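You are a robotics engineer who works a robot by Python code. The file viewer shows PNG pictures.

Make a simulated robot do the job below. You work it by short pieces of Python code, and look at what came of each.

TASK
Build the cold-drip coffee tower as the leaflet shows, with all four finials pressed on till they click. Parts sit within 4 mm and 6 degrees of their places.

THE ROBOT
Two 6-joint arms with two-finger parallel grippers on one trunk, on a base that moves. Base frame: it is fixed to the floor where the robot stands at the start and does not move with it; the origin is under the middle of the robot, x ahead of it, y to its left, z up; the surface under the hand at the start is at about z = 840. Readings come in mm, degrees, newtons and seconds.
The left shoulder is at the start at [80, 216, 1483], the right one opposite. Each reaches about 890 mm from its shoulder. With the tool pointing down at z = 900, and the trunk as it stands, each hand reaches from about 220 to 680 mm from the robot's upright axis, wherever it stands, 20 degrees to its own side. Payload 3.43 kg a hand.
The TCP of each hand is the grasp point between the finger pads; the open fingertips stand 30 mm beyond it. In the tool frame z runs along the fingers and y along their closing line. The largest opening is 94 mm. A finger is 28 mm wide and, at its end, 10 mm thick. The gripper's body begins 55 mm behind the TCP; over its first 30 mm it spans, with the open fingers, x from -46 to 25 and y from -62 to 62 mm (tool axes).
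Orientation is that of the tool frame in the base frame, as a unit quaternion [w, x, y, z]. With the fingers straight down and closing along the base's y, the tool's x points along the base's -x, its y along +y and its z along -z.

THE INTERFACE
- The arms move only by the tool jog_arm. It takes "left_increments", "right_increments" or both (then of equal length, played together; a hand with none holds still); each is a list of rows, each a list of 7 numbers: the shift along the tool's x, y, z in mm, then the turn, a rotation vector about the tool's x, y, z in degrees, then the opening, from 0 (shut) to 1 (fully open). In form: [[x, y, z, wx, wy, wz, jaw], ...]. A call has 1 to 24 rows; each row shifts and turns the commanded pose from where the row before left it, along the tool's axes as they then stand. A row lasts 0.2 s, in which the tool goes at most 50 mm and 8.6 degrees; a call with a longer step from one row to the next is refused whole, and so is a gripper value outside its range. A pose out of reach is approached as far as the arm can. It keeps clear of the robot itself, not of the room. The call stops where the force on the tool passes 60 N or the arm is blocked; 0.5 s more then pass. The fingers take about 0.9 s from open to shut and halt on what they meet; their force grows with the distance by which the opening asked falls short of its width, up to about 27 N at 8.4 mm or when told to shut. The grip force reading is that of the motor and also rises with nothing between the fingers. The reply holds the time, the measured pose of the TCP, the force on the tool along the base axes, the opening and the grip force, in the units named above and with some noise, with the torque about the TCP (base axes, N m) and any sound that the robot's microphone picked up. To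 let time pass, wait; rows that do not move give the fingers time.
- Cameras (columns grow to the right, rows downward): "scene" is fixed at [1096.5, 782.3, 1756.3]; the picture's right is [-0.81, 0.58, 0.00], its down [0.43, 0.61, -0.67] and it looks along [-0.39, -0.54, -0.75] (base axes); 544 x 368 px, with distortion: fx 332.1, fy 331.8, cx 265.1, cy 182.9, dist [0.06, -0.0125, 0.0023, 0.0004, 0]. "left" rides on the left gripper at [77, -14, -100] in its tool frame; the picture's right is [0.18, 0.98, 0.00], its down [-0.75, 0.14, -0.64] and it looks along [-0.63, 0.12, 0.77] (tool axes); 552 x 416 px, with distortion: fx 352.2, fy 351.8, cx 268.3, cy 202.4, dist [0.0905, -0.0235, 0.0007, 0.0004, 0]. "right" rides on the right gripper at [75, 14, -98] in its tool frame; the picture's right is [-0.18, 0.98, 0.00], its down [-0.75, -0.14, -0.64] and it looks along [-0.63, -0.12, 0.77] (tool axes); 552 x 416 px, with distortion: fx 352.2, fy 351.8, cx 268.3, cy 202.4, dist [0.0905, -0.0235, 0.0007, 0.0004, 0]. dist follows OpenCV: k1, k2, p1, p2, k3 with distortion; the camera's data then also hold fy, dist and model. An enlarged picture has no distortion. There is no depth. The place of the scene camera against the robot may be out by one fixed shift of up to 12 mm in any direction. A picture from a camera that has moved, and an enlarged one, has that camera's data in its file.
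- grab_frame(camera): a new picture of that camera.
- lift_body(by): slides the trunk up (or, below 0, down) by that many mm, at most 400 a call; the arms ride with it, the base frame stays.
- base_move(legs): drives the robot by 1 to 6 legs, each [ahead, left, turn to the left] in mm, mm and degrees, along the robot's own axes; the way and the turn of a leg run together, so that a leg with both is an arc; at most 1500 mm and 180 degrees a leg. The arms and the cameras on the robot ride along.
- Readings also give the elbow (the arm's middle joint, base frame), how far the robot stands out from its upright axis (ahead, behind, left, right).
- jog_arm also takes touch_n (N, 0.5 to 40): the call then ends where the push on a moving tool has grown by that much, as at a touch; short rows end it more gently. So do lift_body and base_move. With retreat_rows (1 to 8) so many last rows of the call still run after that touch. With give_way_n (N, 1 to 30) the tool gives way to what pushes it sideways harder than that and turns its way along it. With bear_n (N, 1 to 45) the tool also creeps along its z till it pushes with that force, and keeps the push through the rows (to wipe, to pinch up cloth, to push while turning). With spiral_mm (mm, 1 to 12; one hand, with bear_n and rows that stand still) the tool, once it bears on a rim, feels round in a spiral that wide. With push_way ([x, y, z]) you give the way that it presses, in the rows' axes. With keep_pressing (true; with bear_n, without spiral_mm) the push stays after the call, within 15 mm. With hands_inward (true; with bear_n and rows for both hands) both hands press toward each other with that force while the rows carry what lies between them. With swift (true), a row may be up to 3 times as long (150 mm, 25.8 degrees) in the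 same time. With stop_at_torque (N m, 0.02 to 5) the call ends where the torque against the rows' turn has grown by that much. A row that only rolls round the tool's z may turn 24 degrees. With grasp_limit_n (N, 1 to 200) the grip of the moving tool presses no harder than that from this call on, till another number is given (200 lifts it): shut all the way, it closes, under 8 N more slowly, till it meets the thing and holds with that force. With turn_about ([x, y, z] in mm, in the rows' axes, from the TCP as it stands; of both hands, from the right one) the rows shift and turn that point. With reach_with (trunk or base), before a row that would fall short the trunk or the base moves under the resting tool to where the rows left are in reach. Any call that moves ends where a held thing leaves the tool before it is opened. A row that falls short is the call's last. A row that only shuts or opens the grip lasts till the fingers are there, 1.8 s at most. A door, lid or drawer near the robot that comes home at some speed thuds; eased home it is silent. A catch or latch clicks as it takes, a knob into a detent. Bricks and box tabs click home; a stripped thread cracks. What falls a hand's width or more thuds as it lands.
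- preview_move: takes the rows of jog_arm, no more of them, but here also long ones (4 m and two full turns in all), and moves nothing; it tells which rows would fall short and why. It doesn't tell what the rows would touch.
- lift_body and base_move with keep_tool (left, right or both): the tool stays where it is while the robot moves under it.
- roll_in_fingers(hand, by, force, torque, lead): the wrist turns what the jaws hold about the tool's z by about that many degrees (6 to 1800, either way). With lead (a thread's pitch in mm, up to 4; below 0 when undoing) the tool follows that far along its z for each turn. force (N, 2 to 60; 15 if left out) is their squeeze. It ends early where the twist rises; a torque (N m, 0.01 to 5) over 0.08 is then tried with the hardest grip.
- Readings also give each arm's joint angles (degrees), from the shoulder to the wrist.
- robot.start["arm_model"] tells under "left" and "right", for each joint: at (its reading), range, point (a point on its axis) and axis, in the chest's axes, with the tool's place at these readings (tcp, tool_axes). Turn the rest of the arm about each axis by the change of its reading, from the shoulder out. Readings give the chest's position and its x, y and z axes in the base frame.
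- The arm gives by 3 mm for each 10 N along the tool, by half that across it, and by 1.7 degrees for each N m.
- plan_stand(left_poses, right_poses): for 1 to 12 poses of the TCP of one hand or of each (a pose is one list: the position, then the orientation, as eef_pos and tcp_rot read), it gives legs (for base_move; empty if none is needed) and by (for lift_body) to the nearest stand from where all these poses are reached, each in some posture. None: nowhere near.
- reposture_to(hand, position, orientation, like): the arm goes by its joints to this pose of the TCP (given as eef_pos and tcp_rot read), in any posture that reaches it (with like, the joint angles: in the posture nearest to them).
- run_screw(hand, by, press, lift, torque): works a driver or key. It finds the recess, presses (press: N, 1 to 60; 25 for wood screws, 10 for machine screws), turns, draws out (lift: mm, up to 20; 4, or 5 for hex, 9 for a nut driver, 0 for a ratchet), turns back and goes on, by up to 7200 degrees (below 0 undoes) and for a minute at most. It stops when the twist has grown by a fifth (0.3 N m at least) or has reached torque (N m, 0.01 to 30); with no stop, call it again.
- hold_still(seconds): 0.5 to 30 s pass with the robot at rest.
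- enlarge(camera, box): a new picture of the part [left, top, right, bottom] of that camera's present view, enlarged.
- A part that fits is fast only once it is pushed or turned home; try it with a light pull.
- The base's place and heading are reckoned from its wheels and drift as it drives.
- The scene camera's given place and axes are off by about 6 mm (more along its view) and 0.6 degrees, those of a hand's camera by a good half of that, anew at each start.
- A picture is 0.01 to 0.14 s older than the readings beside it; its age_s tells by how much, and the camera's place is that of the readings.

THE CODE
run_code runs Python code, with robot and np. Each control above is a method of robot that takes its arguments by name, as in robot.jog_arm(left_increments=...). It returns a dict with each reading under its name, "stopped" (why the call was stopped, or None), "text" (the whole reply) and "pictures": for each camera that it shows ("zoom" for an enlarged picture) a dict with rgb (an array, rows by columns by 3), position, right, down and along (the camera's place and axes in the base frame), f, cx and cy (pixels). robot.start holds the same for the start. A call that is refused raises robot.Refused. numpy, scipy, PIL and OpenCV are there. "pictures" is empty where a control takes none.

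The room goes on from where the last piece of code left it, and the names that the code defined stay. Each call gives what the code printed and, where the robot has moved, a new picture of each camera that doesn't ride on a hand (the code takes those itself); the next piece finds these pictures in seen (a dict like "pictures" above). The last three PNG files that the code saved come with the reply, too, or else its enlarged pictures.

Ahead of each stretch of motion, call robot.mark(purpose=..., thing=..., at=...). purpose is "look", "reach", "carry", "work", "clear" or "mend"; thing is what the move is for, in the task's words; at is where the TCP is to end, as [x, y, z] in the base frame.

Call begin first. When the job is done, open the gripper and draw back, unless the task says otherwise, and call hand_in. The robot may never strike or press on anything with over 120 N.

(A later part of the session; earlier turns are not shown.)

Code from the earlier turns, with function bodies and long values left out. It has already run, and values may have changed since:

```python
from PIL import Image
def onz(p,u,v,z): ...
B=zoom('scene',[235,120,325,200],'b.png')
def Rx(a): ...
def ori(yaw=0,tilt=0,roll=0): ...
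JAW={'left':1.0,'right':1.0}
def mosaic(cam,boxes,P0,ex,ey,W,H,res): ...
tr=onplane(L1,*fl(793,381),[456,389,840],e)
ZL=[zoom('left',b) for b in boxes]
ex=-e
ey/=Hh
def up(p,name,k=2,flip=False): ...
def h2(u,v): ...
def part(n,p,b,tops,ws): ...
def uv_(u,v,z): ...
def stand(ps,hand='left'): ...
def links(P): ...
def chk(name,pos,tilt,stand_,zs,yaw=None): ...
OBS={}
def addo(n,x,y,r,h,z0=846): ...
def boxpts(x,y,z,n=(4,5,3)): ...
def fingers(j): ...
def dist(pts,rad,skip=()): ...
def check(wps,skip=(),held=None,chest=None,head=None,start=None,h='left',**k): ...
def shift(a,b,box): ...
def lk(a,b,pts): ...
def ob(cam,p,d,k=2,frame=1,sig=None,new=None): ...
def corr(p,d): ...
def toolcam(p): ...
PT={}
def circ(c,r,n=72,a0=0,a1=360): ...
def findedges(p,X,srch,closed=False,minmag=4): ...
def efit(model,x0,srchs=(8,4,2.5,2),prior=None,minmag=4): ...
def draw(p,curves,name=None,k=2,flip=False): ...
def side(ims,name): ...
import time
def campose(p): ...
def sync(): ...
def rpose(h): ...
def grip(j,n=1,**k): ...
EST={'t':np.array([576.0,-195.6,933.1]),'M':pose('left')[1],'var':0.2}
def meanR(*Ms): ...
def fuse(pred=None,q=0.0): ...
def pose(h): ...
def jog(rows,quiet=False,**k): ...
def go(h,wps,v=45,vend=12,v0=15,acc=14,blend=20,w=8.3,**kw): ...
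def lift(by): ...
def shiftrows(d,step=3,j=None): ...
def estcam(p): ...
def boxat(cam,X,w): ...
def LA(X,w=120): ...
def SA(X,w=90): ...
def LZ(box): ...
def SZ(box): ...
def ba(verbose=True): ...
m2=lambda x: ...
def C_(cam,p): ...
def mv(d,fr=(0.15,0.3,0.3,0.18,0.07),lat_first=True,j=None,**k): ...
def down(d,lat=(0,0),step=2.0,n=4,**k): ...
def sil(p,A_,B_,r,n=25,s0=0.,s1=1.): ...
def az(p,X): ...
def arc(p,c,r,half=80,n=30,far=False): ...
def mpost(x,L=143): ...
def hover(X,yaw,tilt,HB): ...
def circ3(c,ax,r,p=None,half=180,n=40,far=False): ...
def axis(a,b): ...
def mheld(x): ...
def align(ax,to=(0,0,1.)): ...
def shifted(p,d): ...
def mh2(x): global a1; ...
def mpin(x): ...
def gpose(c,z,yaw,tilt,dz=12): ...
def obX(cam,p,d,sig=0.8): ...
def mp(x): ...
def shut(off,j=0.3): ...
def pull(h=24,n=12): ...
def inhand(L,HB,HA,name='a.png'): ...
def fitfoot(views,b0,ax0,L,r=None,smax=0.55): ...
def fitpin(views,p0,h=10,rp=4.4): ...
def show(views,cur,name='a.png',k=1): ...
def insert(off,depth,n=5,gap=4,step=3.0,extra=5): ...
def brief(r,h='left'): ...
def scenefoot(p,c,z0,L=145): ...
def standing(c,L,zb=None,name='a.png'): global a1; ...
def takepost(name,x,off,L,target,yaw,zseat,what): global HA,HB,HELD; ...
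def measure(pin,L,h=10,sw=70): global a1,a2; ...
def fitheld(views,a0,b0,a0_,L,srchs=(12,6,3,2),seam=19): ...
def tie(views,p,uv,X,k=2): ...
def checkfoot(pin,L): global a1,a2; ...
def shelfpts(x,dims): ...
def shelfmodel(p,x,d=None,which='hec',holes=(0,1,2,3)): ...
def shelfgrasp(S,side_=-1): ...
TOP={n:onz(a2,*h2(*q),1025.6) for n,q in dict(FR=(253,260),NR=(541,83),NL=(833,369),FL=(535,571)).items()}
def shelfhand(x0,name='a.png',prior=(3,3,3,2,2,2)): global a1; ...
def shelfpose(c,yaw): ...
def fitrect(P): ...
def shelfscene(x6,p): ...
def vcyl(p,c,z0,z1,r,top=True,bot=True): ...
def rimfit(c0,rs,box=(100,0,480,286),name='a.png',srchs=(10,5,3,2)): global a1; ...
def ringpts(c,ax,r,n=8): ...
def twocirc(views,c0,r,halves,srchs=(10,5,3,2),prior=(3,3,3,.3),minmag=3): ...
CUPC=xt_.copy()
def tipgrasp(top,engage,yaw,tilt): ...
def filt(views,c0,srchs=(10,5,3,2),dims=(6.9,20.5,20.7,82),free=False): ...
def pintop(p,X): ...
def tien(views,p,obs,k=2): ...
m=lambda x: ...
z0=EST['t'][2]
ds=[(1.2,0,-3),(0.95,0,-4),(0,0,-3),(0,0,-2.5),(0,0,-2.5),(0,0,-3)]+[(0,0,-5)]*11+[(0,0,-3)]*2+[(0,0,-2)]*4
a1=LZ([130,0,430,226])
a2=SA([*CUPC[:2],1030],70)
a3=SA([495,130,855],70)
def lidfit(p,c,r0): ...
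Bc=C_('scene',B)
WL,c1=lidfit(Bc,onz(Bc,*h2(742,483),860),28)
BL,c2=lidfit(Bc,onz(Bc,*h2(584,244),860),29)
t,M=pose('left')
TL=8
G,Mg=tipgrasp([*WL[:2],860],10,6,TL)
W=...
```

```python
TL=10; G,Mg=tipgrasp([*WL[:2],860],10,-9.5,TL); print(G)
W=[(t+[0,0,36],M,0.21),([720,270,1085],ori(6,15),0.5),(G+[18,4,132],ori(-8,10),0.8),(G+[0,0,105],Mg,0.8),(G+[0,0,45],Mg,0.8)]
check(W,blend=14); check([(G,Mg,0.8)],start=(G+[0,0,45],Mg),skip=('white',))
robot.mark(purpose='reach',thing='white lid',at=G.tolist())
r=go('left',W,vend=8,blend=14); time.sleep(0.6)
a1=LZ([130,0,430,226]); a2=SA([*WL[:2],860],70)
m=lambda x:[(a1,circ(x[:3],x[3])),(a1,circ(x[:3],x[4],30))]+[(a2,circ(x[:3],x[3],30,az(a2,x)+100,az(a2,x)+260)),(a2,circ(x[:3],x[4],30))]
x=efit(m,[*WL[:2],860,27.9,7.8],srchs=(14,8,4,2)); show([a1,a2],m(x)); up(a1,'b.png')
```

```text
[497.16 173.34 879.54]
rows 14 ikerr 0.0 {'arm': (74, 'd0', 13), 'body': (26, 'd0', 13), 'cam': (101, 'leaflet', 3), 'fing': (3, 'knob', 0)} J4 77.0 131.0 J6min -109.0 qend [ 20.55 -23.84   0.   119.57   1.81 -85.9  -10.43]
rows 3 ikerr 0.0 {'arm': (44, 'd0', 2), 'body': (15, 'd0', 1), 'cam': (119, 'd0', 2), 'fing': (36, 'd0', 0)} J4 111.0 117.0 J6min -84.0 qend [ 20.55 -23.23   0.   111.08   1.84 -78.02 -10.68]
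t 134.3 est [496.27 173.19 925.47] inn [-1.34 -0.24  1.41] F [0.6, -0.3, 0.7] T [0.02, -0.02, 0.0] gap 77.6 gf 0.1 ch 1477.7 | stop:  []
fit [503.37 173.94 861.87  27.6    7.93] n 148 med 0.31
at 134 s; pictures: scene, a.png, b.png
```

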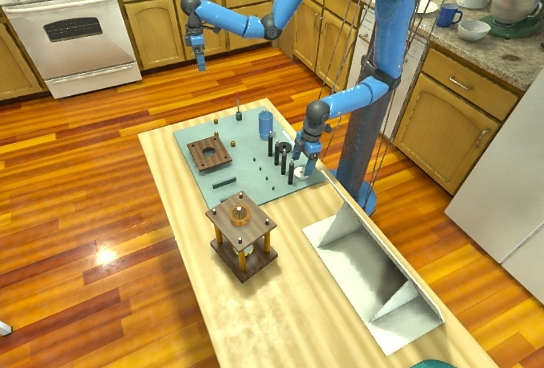

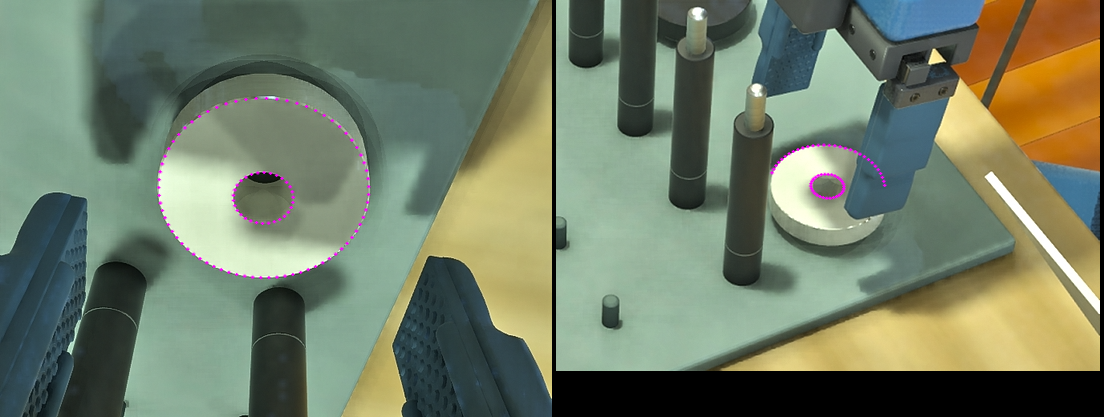

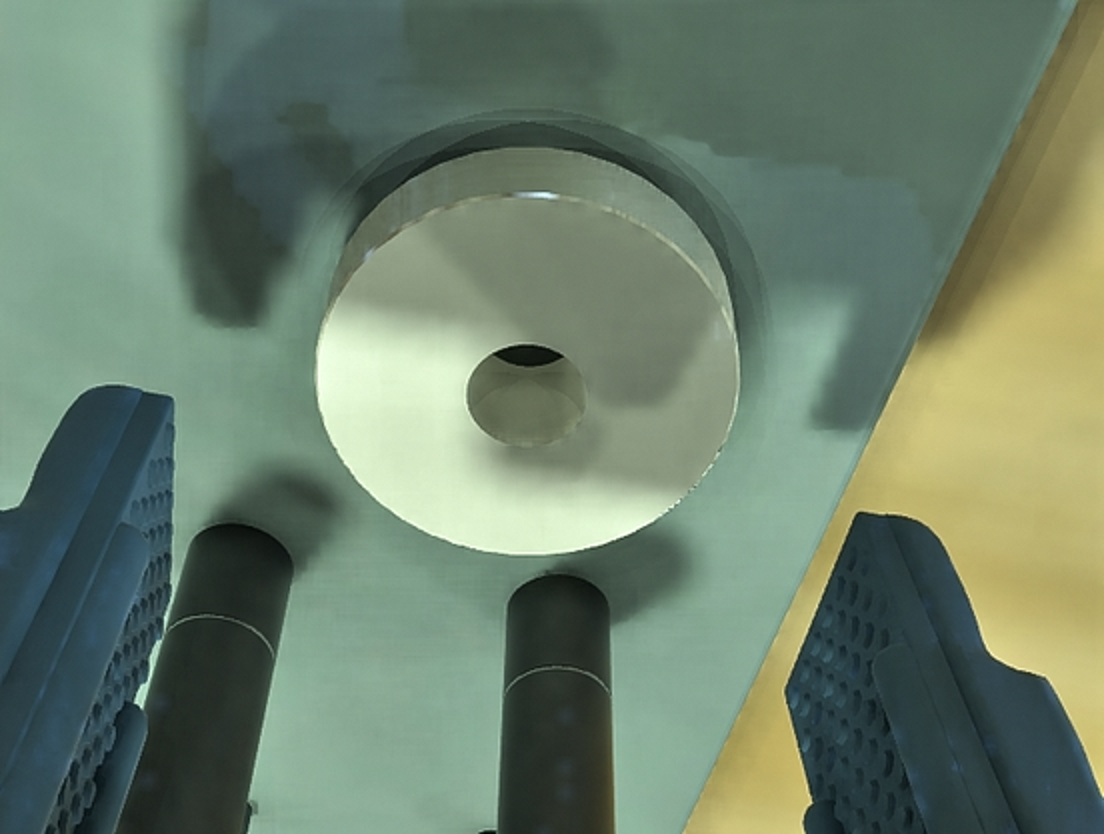

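```python
WT=x[:3].copy(); WR=(27.7,7.9)
G,Mg=tipgrasp(WT,10.5,-9.5,TL)
r=go('left',[(G+[0,0,20],Mg),(G,Mg)],v=16,v0=8,vend=5,acc=6,blend=8)
x,hb=rimfit(WT,WR,name='b.png'); print(hb)
t,M=pose('left'); hb=M.T@(x-[0,0,5]-t)
r=shut([hb[0],hb[1]-0.5],j=0.68)
x,HT=rimfit(x,WR,name='c.png'); print(HT)
robot.mark(purpose='carry',thing='white lid',at=hover([*CUPC[:2],1045],12,TL,HT)[0].tolist())
r=pull(22,n=6); t,M=pose('left')
x,HT=rimfit(t+M@HT,WR); print(HT)
```

```text
t 135.6 est [499.22 174.24 881.67] inn [0.33 0.2  1.6 ] F [-1.4, 0.6, 1.3] T [0.06, 0.03, 0.06] gap 74.3 gf 0.0 ch 1477.7 | stop:  []
fit [503.59 174.19 861.13] n 136 med 0.22
[-0.69  0.7  20.98]
t 137.4 est [498.94 174.3  881.83] inn [-0.41 -0.54  0.6 ] F [0.0, 0.2, 2.2] T [0.05, 0.02, 0.02] gap 54.7 gf 27.4 ch 1477.7 | stop:  []
fit [503.67 174.1  861.5 ] n 136 med 0.3
[-1.08  0.6  20.84]
t 139.0 est [498.65 174.2  903.72] inn [-1.03 -0.33 -0.4 ] F [0.0, -0.2, -0.3] T [0.0, -0.02, 0.01] gap 54.7 gf 26.5 ch 1477.7 | stop:  []
fit [503.43 174.02 883.33] n 136 med 0.25
[-1.11  0.62 20.9 ]
at 139 s; pictures: scene, b.png, c.png, a.png
```

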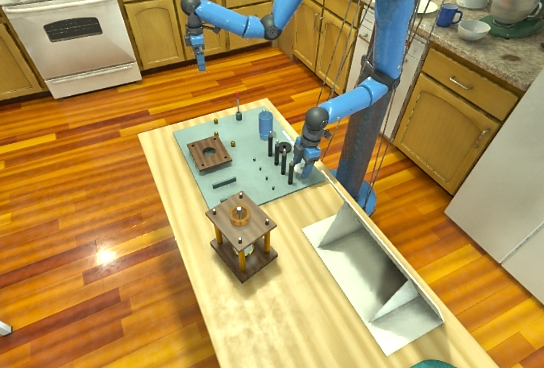

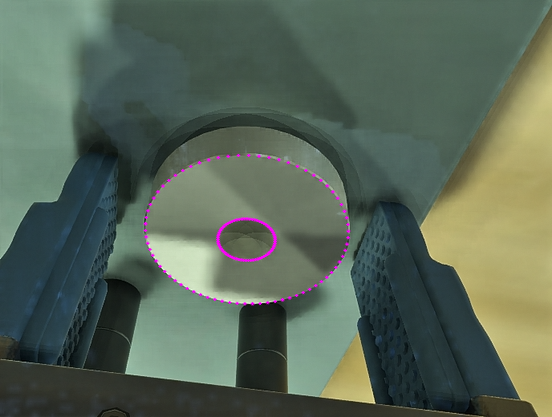

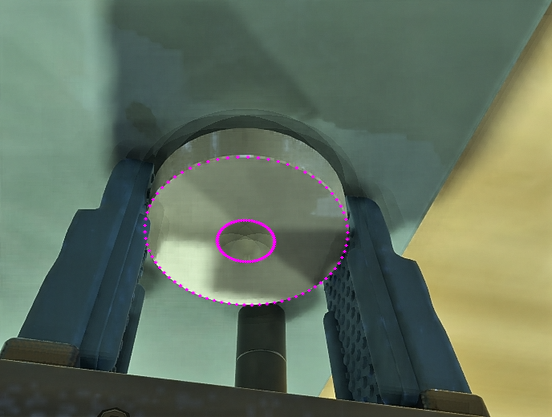

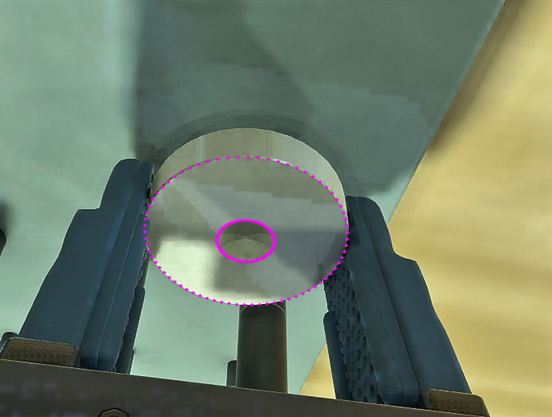

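```python
a2=SA([*CUPC[:2],1035],60)
m=lambda x:[(a2,circ([*x,1033],29.45,60)),(a2,circ([*x,1033],21.35,40,-30,150))]
cc=efit(m,CUPC[:2],srchs=(4,2,1.5)); CUPC=np.r_[cc,1033.]
mk=lambda x:sil(a2,x-[0,0,20],x-[0,0,2],6.5,12)+[arc(a2,x-[0,0,20.4],6.5,80,16),arc(a2,x-[0,0,1.6],6.5,80,16,far=True)]
KN=efit(mk,[*cc,1054],srchs=(6,3,2),prior=[.7,.7,3]); draw(a2,[X for p,X in m(cc)+mk(KN)],'b.png')
t,M=pose('left'); HA=M.T@np.array([0,0,1.]); OBS.pop('white')
HELD=(np.r_[ringpts(HT-HA*20,HA,21),ringpts(HT-HA*12,HA,28)],0)
H,Mh=hover([*KN[:2],KN[2]+20+14],12,TL,HT)
W=[(t+[0,0,95],M),([560,195,1035],ori(-4,TL)),([720,265,1095],ori(6,TL)),(H+[-40,-12,6],Mh),(H,Mh)]
check(W,held=HELD,blend=18)
```

```text
fit [852.61 314.11] n 100 med 0.19
fit [ 852.4   313.85 1054.74] n 55 med 0.27
rows 14 ikerr 0.0 {'arm': (68, 'd0', 0), 'body': (20, 'd0', 0), 'cam': (114, 'leaflet', 9), 'fing': (23, 'knob', 13), 'held': (8, 'd0', 3)} J4 71.0 131.0 J6min -115.0 qend [  32.62   40.62    0.     71.26    0.18 -101.88   -0.97]
at 139 s; pictures: b.png
```

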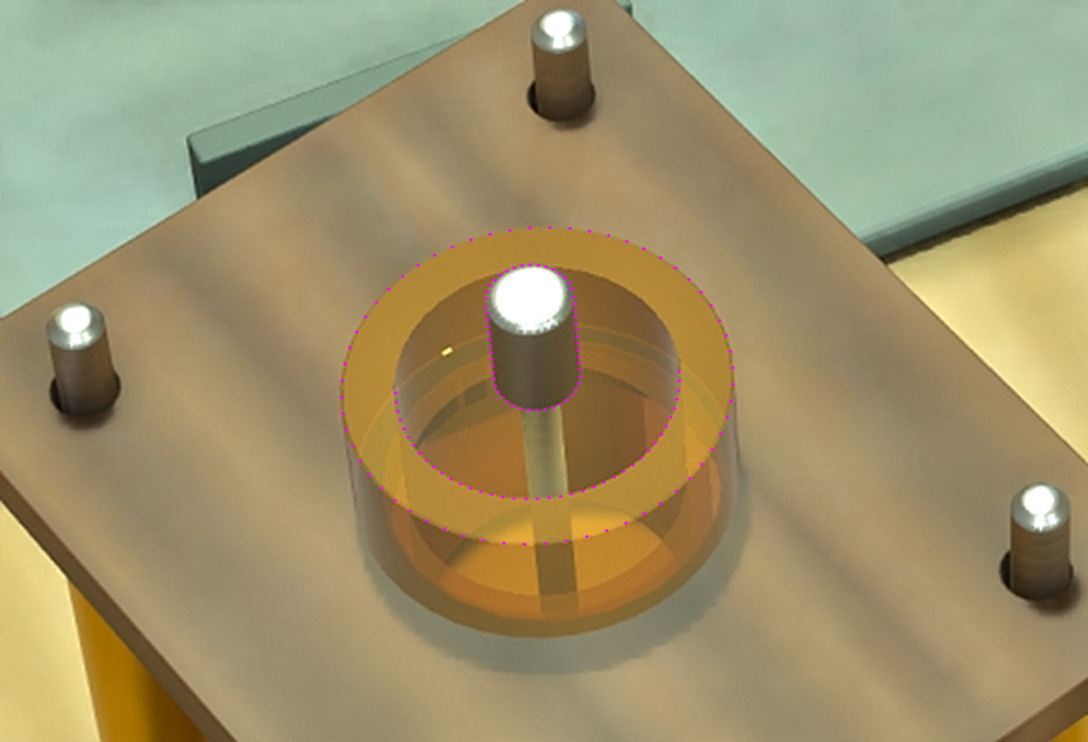

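```python
W=[(t+[-4,0,108],M),([560,195,1045],ori(-4,TL)),([720,265,1097],ori(6,TL)),(H+[-40,-12,6],Mh),(H,Mh)]
check(W,held=HELD,blend=16)
r=go('left',W,vend=6,blend=16); time.sleep(0.8); t,M=pose('left')
a1=LZ([110,0,450,256]); a2=SA([*CUPC[:2],1060],70); up(a1,'a.png'); up(a2,'b.png')
```

```text
rows 14 ikerr 1.3 {'arm': (68, 'd0', 0), 'body': (20, 'd0', 0), 'cam': (114, 'leaflet', 9), 'fing': (23, 'knob', 13), 'held': (16, 'knob', 12)} J4 71.0 134.0 J6min -115.0 qend [  32.62   40.62    0.     71.26    0.18 -101.88   -0.97]
t 142.3 est [ 848.46  311.83 1108.3 ] inn [ 0.88 -0.69 -1.32] F [-0.6, -0.1, 0.1] T [-0.03, 0.0, -0.03] gap 54.7 gf 26.5 ch 1477.7 | stop:  []
at 142 s; pictures: scene, a.png, b.png
```

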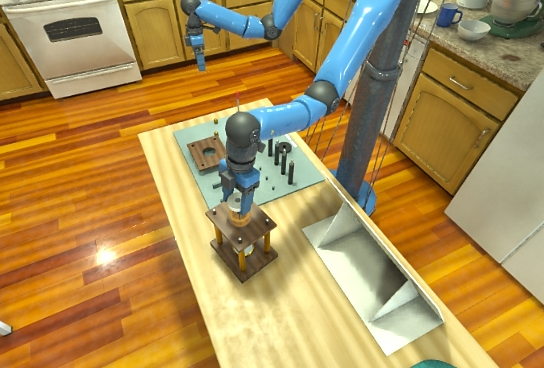

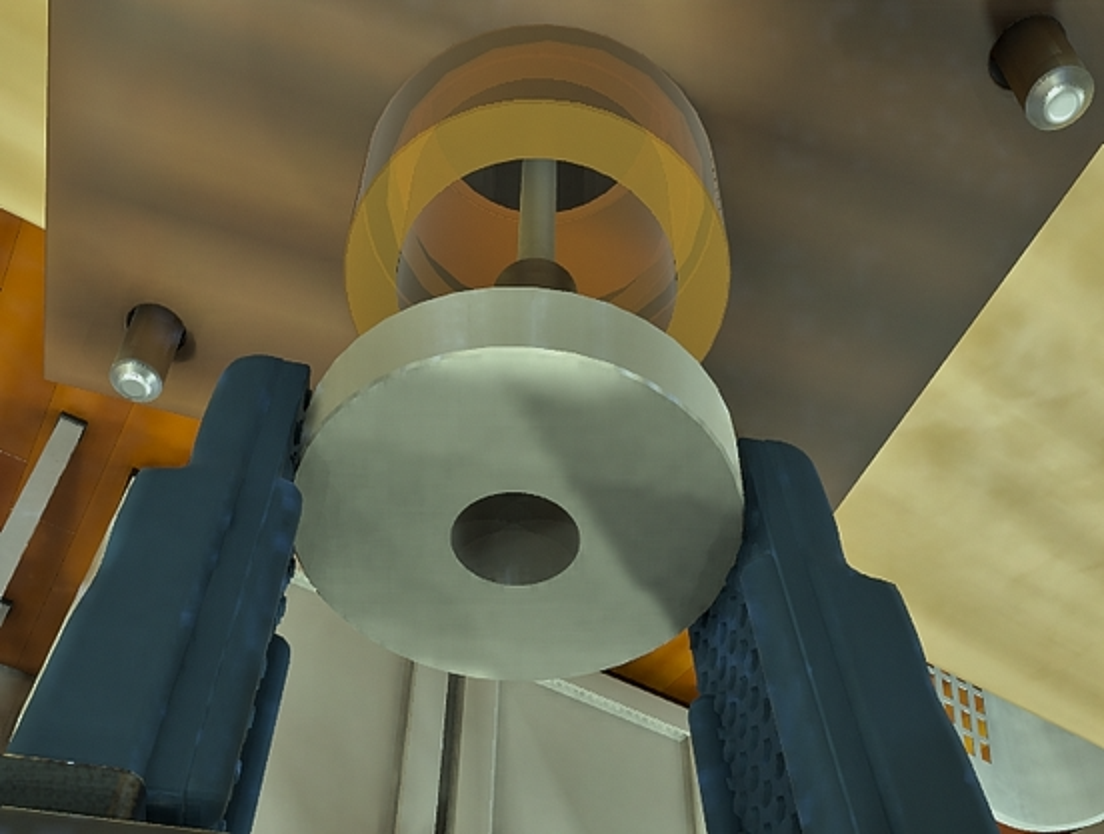

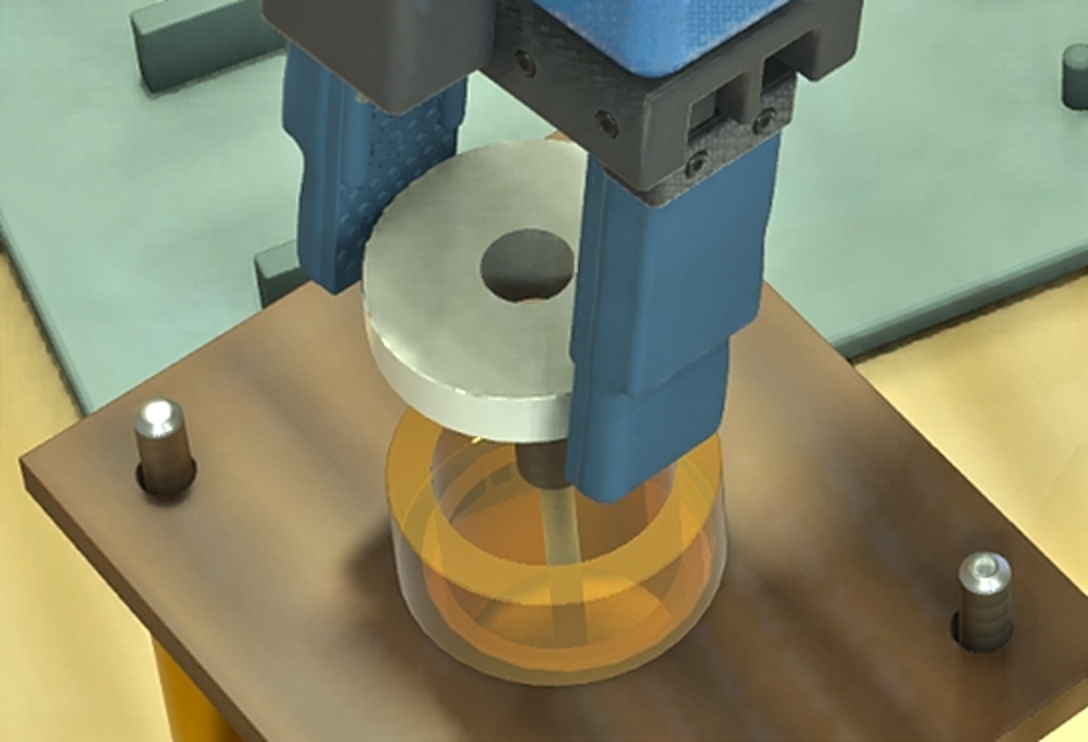

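```python
tien([a1],a1,[((135,381),TOP['FR']),((1063,104),TOP['NL'])]); t,M=pose('left')
m=lambda x:[(a2,circ(x,29.45,40,-20,130)),(a2,circ(x,21.35,40,0,100)),arc(a1,x,29.45,100,50),arc(a1,x,21.35,90,50)]
xr=efit(m,CUPC,srchs=(5,3,2)); c1=m(xr)
m=lambda x:[(a1,circ(x,WR[1],40)),(a2,circ(x,WR[1],40)),arc(a1,x,WR[0],60,40,far=True),(a2,circ(x,WR[0],40,230,340)),arc(a1,x-[0,0,12],27.9,60,40),(a2,circ(x-[0,0,12],27.9,30,-10,70))]
xd=efit(m,t+M@HT,srchs=(6,3,2)); c2=m(xd)
show([a1,a2],c1+c2); print(xr-xd,KN-xd)
```

```text
tie [-0.06 -1.13  0.3 ] [ 0.17  1.57 -0.34 -1.27]
fit [ 852.58  313.95 1032.79] n 180 med 0.19
fit [ 852.96  312.42 1088.05] n 226 med 0.2
[ -0.38   1.53 -55.25] [ -0.56   1.43 -33.31]
at 142 s; pictures: a.png
```

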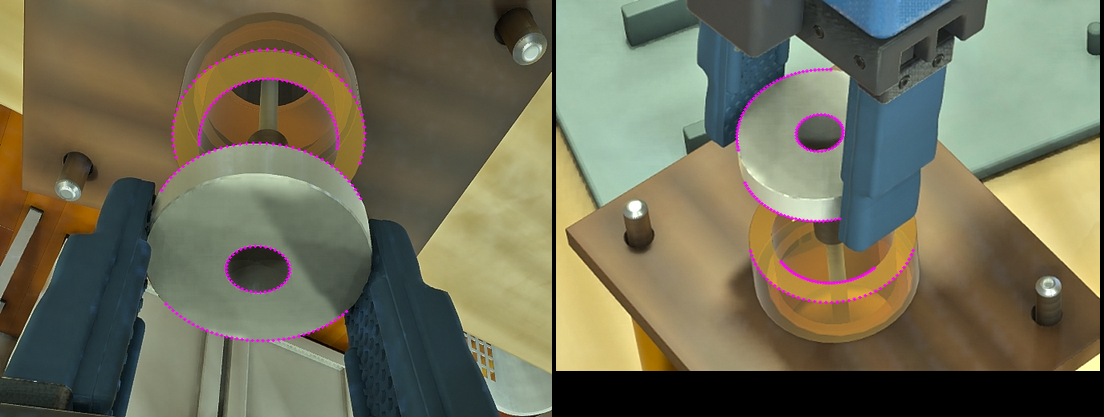

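```python
r=insert([-0.45,1.5,-13.8],29.5,n=4,step=2.6,extra=4)
a1=LZ([110,0,450,256]); a2=SA([*CUPC[:2],1045],70); t,M=pose('left')
m=lambda x:[(a1,circ(x,WR[1],40)),(a2,circ(x,WR[1],40)),arc(a1,x,WR[0],60,40,far=True),(a2,circ(x,WR[0],40,230,340)),arc(a1,x-[0,0,12],27.9,60,40),(a2,circ(x-[0,0,12],27.9,30,-10,70))]
xd=efit(m,t+M@HT,srchs=(6,3,2)); side([a1['rgb'],a2['rgb']],'a.png')
```

```text
t 146.2 est [ 848.7   313.38 1072.51] inn None F [-0.2, 0.0, 0.3] T [-0.04, 0.0, -0.04] gap 54.7 gf 27.3 ch 1477.6 | stop: stopped in row 17 (left hand): the force on the tool changed by as much as was asked []
past the top by 22.3 of 29.5
fit [ 853.09  314.74 1052.27] n 224 med 0.51
at 146 s; pictures: scene, a.png
```

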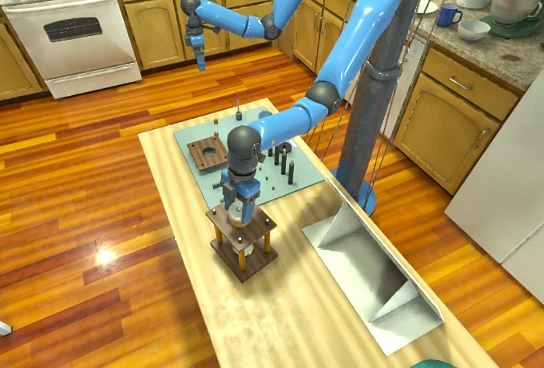

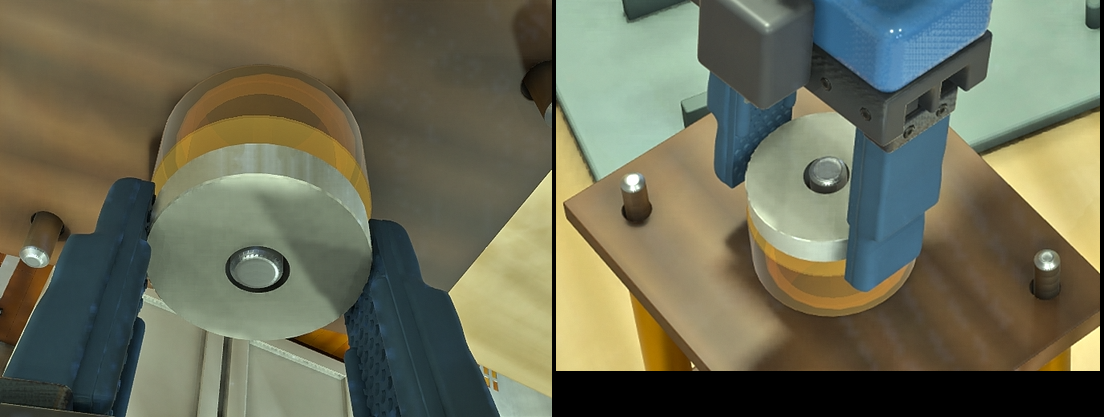

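```python
for p in (a1,a2):
    cr=efit(lambda x:[arc(p,[*x,1032.9],29.45,55 if p is a1 else 45,50)] if p is a1 else [(p,circ([*x,1032.9],29.45,40,-5,65))],CUPC[:2],srchs=(5,3,2))
    lr=efit(lambda x:[arc(p,[*x,1040.3],27.9,55,50)] if p is a1 else [(p,circ([*x,1040.3],27.9,40,-5,65))],xd[:2],srchs=(5,3,2))
    lh=efit(lambda x:[(p,circ([*x,1052.3],7.9,40))],xd[:2],srchs=(3,2))
    print(cr-lr,cr-lh)
a3=LA([*xd[:2],1050],80); a4=SA([*xd[:2],1045],45); side([a3['rgb'],a4['rgb']],'a.png')
```

```text
fit [852.18 314.41] n 50 med 0.11
fit [853.08 314.9 ] n 50 med 0.17
fit [852.98 314.83] n 40 med 0.18
[-0.91 -0.49] [-0.81 -0.42]
fit [852.38 314.12] n 40 med 0.13
fit [853.3  314.35] n 40 med 0.07
fit [853.37 314.53] n 40 med 0.19
[-0.92 -0.23] [-0.99 -0.41]
at 146 s; pictures: a.png
```

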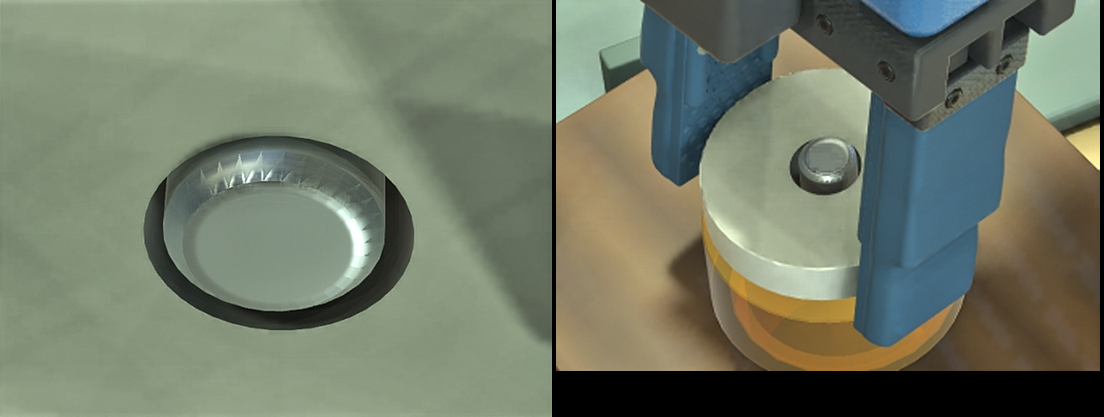

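```python
def nudge(d,depth,n=4,up_=0.8,step=1.6):
    M=EST['M']; z0=EST['t'][2]; k=int(np.ceil((depth+up_+3)/step))
    ds=[(d[0]*.4,d[1]*.4,up_),(d[0]*.6,d[1]*.6,0)]+[(0,0,-(depth+up_+3)/k)]*k
    r=jog([list(M.T@np.array(x))+[0,0,0,JAW['left']] for x in ds],touch_n=n); print('sank',z0-EST['t'][2]); return r
r=nudge((-0.9,-0.4),7.5)
a1=LZ([110,0,450,256]); a2=SA([*CUPC[:2],1045],70); t,M=pose('left')
xd=efit(m,t+M@HT,srchs=(6,3,2)); side([a1['rgb'],a2['rgb']],'a.png')
```

```text
t 148.0 est [ 847.42  312.75 1071.72] inn None F [-0.5, -0.1, -0.1] T [-0.02, 0.03, -0.03] gap 54.7 gf 26.6 ch 1477.6 | stop: stopped in row 6 (left hand): the force on the tool changed by as much as was asked []
sank 0.7891968198277937
fit [ 851.63  314.12 1051.74] n 213 med 0.62
at 148 s; pictures: scene, a.png
```

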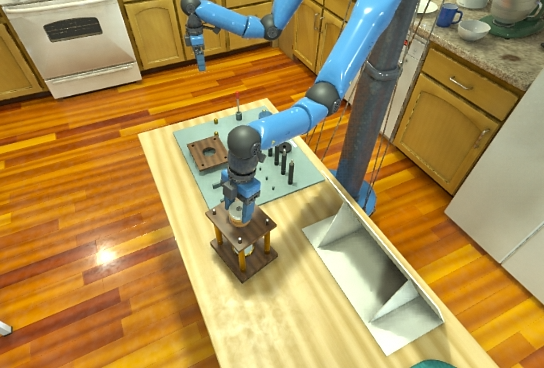

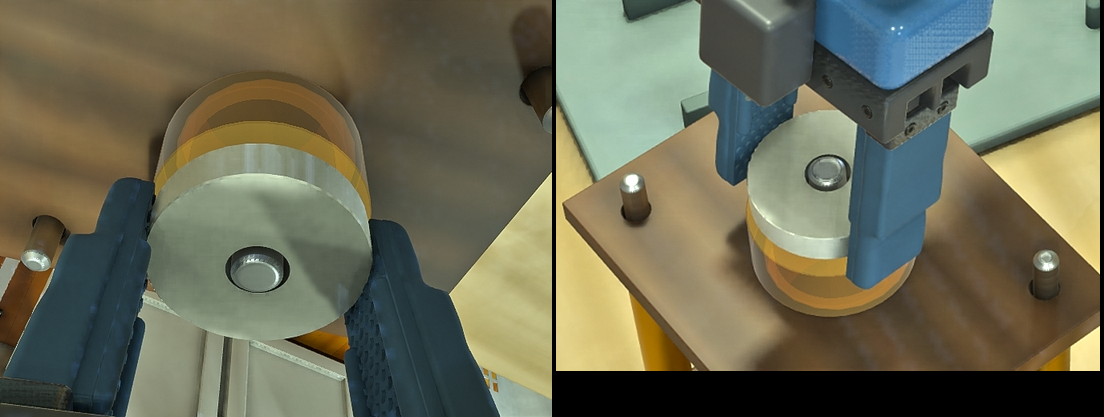

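```python
def lidoff(zl):
    for p in (a1,a2):
        A_=lambda c,r:[arc(p,c,r,55,50)] if p is a1 else [(p,circ(c,r,40,-5,65))]
        cr=efit(lambda x:A_([*x,1032.9],29.45),CUPC[:2],srchs=(5,3,2))
        lr=efit(lambda x:A_([*x,zl-12],27.9),xd[:2],srchs=(5,3,2))
        lh=efit(lambda x:[(p,circ([*x,zl],7.9,40))],xd[:2],srchs=(3,2))
        print(cr-lr,cr-lh)
lidoff(1052.3)
m6=lambda x:[circ3(x[:3],axis(*x[3:5]),WR[1],p,180,40) for p in (a1,a2)]+[circ3(x[:3],axis(*x[3:5]),WR[0],a1,60,40,far=True),circ3(x[:3]-12*axis(*x[3:5]),axis(*x[3:5]),27.9,a1,60,40),circ3(x[:3],axis(*x[3:5]),WR[0],a1,60,40)]
efit(m6,[*xd,0,0],srchs=(4,2,1.5))
a3=LA([*xd[:2],1030],150); a4=SA([*xd[:2],1045],45); side([a3['rgb'],a4['rgb']],'a.png')
```

```text
fit [851.72 314.29] n 50 med 0.15
fit [851.35 314.14] n 50 med 0.1
fit [851.05 314.  ] n 40 med 0.11
[0.38 0.15] [0.67 0.29]
fit [852.67 314.06] n 40 med 0.12
fit [852.37 313.67] n 40 med 0.06
fit [852.36 313.76] n 40 med 0.28
[0.31 0.39] [0.32 0.3 ]
fit [ 851.6   314.2  1051.72    0.71    0.19] n 183 med 0.21
at 148 s; pictures: a.png
```

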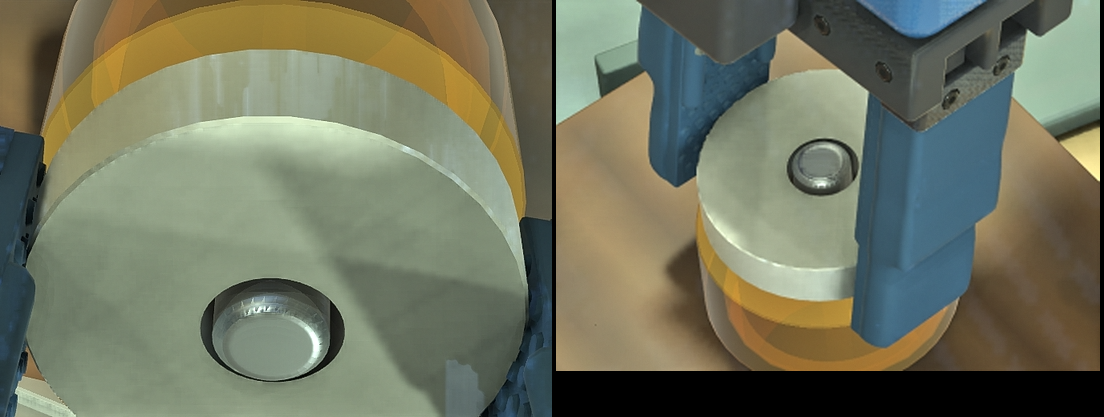

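```python
r=nudge((0.33,0.3),7.5,n=6,up_=0.5,step=1.4)
a1=LZ([110,0,450,256]); a2=SA([*CUPC[:2],1045],70); t,M=pose('left')
xd=efit(m,t+M@HT,srchs=(6,3,2)); side([a1['rgb'],a2['rgb']],'a.png')
```

```text
t 149.8 est [ 847.52  312.55 1071.72] inn None F [-0.1, 0.1, 0.0] T [-0.01, -0.01, 0.02] gap 54.7 gf 26.7 ch 1477.6 | stop: stopped in row 7 (left hand): the force on the tool changed by as much as was asked []
sank 0.0076848012436130375
fit [ 851.8   313.97 1051.56] n 206 med 0.59
at 150 s; pictures: scene, a.png
```

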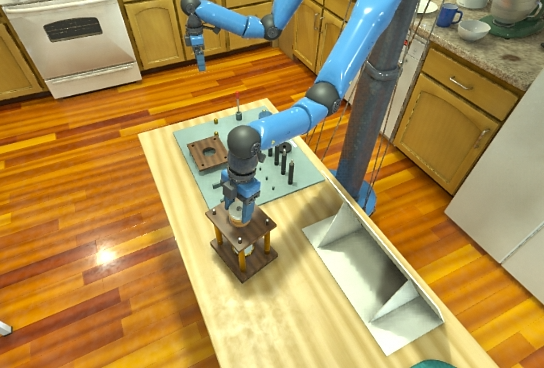

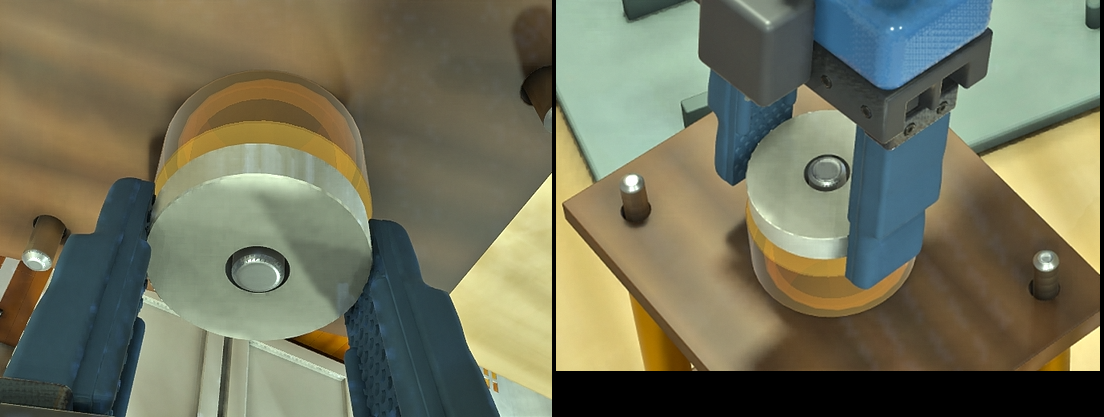

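```python
lidoff(1052.0)
a3=LA([*xd[:2],1020],170); im=a3['rgb'].astype(float); im=np.clip((im-60)*1.9,0,255).astype(np.uint8)
Image.fromarray(im).resize((1104,834),Image.BICUBIC).save('a.png')
im=mosaic('left',ZL,tr-ex*445-ey*10+ex*130+ey*120,ex,ey,60,70,14); Image.fromarray(im).save('b.png')
```

```text
fit [851.68 314.31] n 50 med 0.13
fit [851.6 314. ] n 50 med 0.12
fit [851.39 313.9 ] n 40 med 0.12
[0.07 0.32] [0.29 0.42]
fit [852.83 314.05] n 40 med 0.16
fit [852.48 313.38] n 40 med 0.06
fit [852.47 313.45] n 40 med 0.23
[0.36 0.67] [0.37 0.6 ]
at 150 s; pictures: a.png, b.png
```

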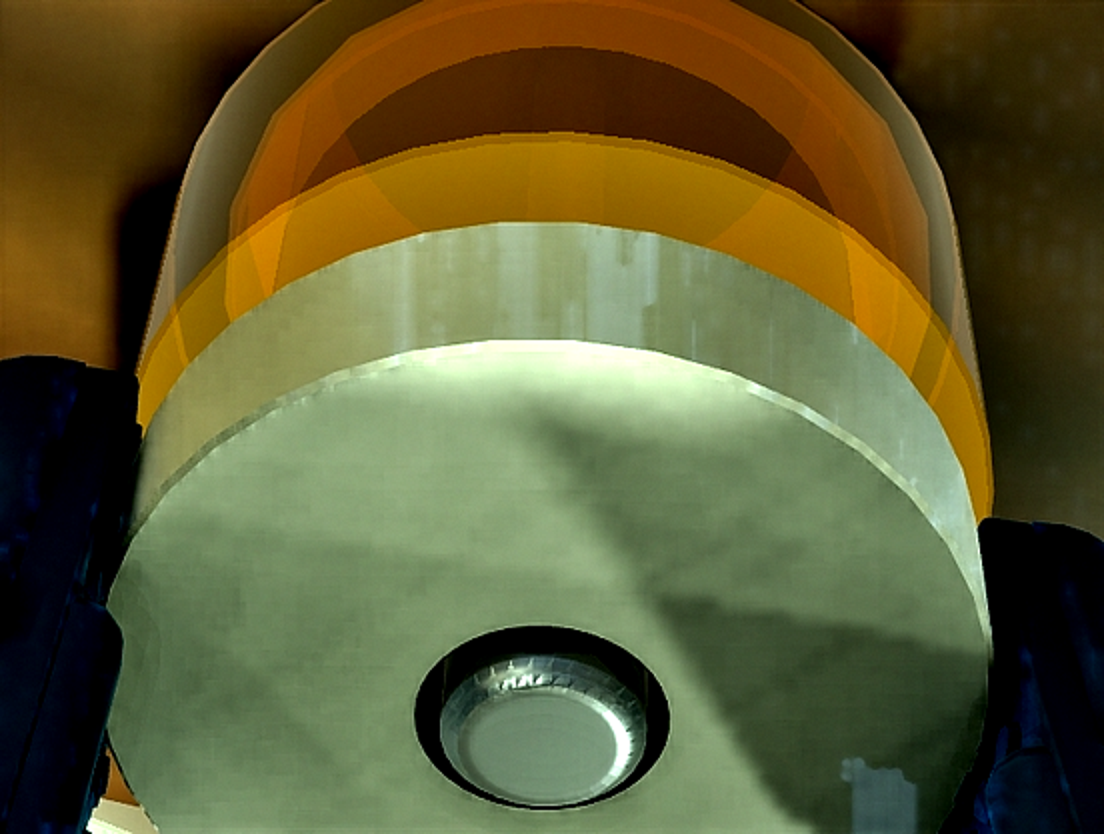

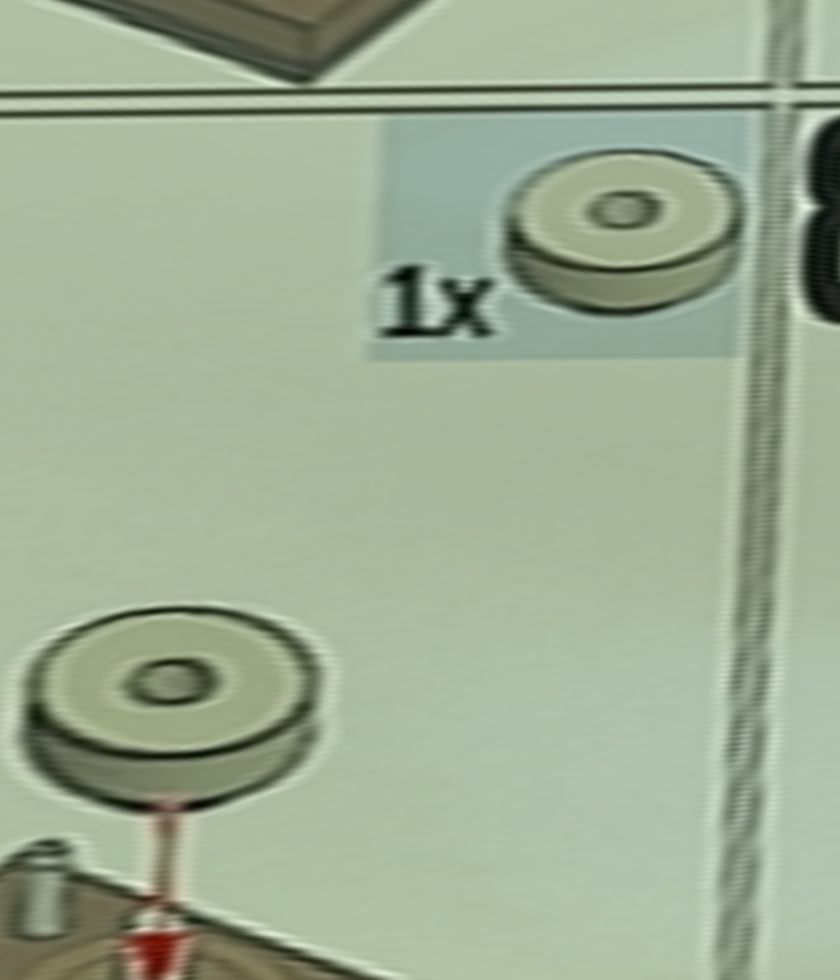

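```python
robot.mark(purpose='work',thing='white lid',at=(EST['t']-[0,0,7]).tolist())
M=EST['M']; z0=EST['t'][2]; pw=(M.T@np.array([0,0,-1.])).tolist()
r=jog([[0,0,0,0,0,0,0]]*2,bear_n=8,spiral_mm=2,push_way=pw); print(z0-EST['t'][2])
a1=LZ([110,0,450,256]); a2=SA([*CUPC[:2],1045],70); t,M=pose('left')
xd=efit(m,t+M@HT,srchs=(6,3,2)); side([a1['rgb'],a2['rgb']],'a.png')
```

```text
t 166.6 est [ 849.04  311.89 1072.16] inn None F [-0.8, -0.1, 7.1] T [0.01, 0.08, 0.05] gap 54.7 gf 26.9 ch 1477.4 | stop:  ['left_mean force: [-0.07, -0.04, 7.52]', 'the left tool went since the first touch: [1.0, -1.4, 0.1]']
-0.44080158022802607
fit [ 853.1   312.75 1052.72] n 224 med 0.47
at 167 s; pictures: scene, a.png
```

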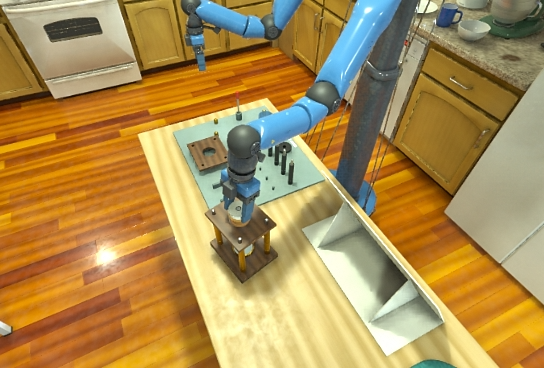

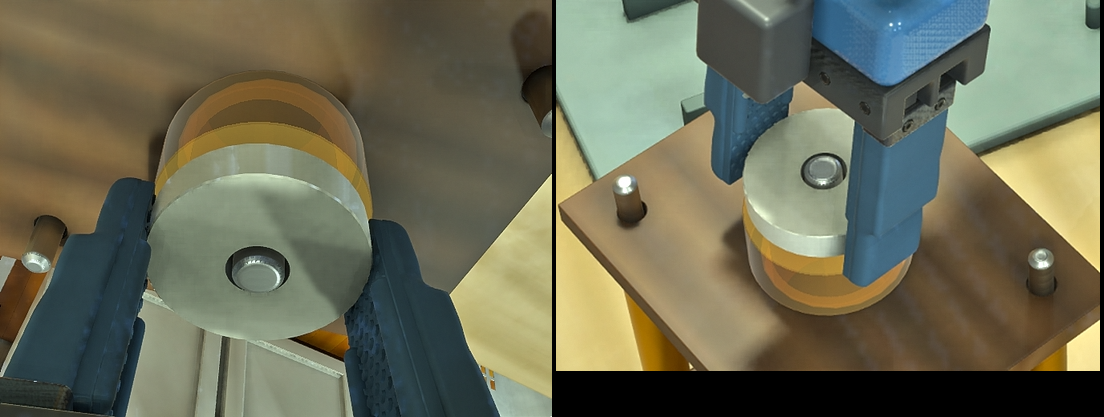

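```python
robot.mark(purpose='mend',thing='white lid',at=(EST['t']+[-1,1.4,2]).tolist())
M=EST['M']
r=jog([list(M.T@np.array(d))+[0,0,0,0] for d in [(-0.4,0.6,1),(-0.4,0.6,1.5),(-0.1,0.4,1.5),(0,0,0),(0,0,0)]]); fuse()
a1=LZ([110,0,450,256]); a2=SA([*CUPC[:2],1045],70); t,M=pose('left')
xd=efit(m,t+M@HT,srchs=(6,3,2)); side([a1['rgb'],a2['rgb']],'a.png')
def reloff():
    "joint fit: cup rim, lid, and a shift of the hand camera"
    def mm(x):
        p1=shifted(a1,x[5:8]); c=np.array([x[0],x[1],1032.9]); l=c+x[2:5]
        return [arc(p1,c,29.45,55,50),(a2,circ(c,29.45,40,-5,65)),arc(p1,l-[0,0,12],27.9,55,50),(a2,circ(l-[0,0,12],27.9,40,-5,65)),(p1,circ(l,7.9,40)),(a2,circ(l,7.9,40)),arc(p1,l,27.7,50,30,far=True),(a2,circ(l,27.7,30,240,330))]
    findedges(a1,circ(xd,8),2)
    x=efit(mm,[*xd[:2],0,0,xd[2]-1032.9,0,0,0],srchs=(6,3,2,1.5),prior=[3,3,3,3,3,1,1,1]); return x[2:5]
o=reloff(); print(o)
```

```text
t 167.6 est [ 847.54  312.93 1072.02] inn [-0.6  -0.56 -4.14] F [-0.3, 0.2, 0.8] T [-0.01, 0.03, -0.02] gap 54.7 gf 26.7 ch 1478.8 | stop:  ['left_mean force: [-0.83, -0.51, 1.55]']
fit [ 851.74  314.2  1052.11] n 226 med 0.73
fit [852.6  314.35  -0.37  -0.57  19.46   0.1   -0.74   0.87] n 327 med 0.17
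[-0.37 -0.57 19.46]
at 168 s; pictures: scene, a.png
```

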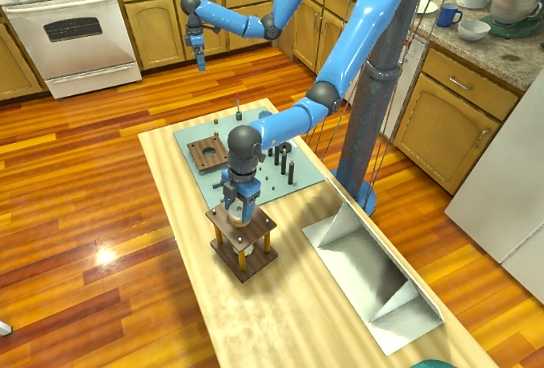

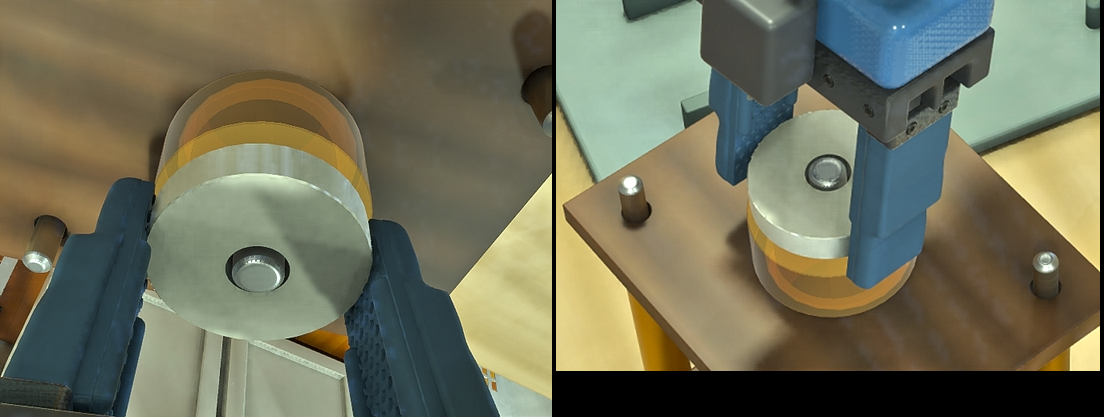

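```python
M=EST['M']
r=jog([list(M.T@np.array(d))+[0,0,0,0] for d in [(0,0,1.8),(0.1,0.15,1.4),(0.27,0.42,0.2),(0,0,0),(0,0,0)]])
a1=LZ([110,0,450,256]); a2=SA([*CUPC[:2],1045],70); t,M=pose('left')
xd=efit(m,t+M@HT,srchs=(8,4,2)); side([a1['rgb'],a2['rgb']],'a.png'); o=reloff(); print(o)
```

```text
t 168.7 est [ 848.65  314.31 1075.5 ] inn [1.47 1.6  0.16] F [-0.8, 0.9, -0.3] T [0.02, 0.04, -0.01] gap 54.7 gf 27.0 ch 1478.9 | stop:  ['left_mean force: [-0.18, -0.11, -0.41]']
fit [ 852.95  315.68 1055.46] n 224 med 0.58
fit [851.79 313.96   1.48   0.99  22.27   0.07  -0.95   0.1 ] n 324 med 0.18
[ 1.48  0.99 22.27]
at 169 s; pictures: scene, a.png
```

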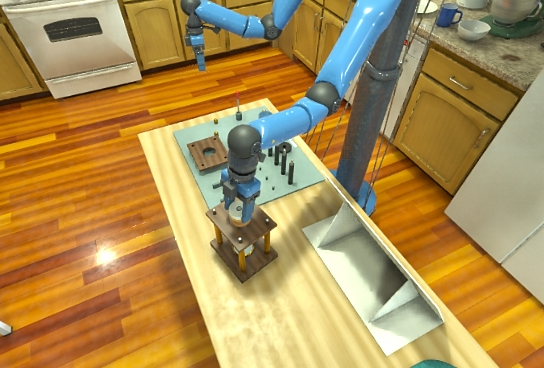

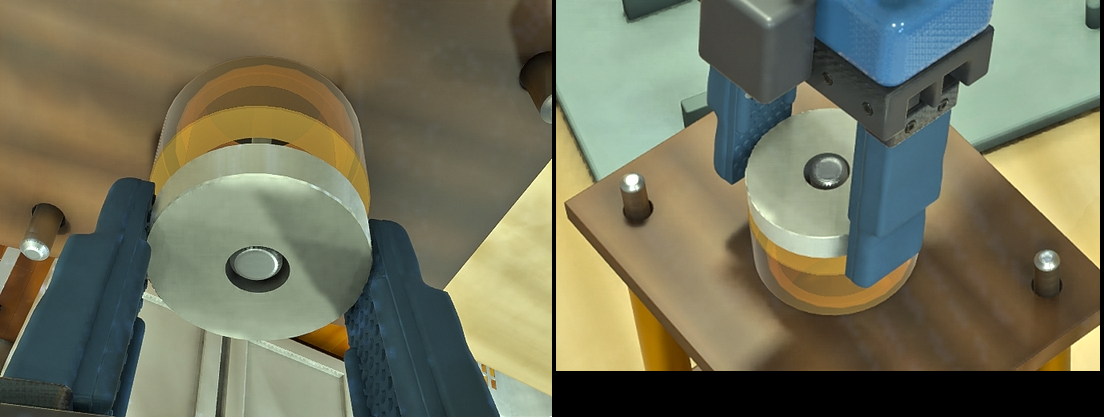

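```python
M=EST['M']
r=jog([list(M.T@np.array(d))+[0,0,0,0] for d in [(-0.8,-0.55,-0.3),(-0.68,-0.44,-0.5),(0,0,-0.6),(0,0,0)]]); time.sleep(0.4)
a1=LZ([110,0,450,256]); a2=SA([*CUPC[:2],1045],70); t,M=pose('left')
xd=efit(m,t+M@HT,srchs=(8,4,2)); side([a1['rgb'],a2['rgb']],'a.png'); o=reloff(); print(o)
```

```text
t 169.6 est [ 847.09  313.19 1073.99] inn [-0.23 -0.38 -0.32] F [-0.4, -0.4, -0.2] T [-0.01, 0.02, -0.03] gap 54.7 gf 27.1 ch 1478.9 | stop:  []
fit [ 851.31  314.53 1054.03] n 223 med 0.58
fit [851.72 313.93  -0.14  -0.21  20.84  -0.08  -1.06   0.2 ] n 327 med 0.17
[-0.14 -0.21 20.84]
at 170 s; pictures: scene, a.png
```

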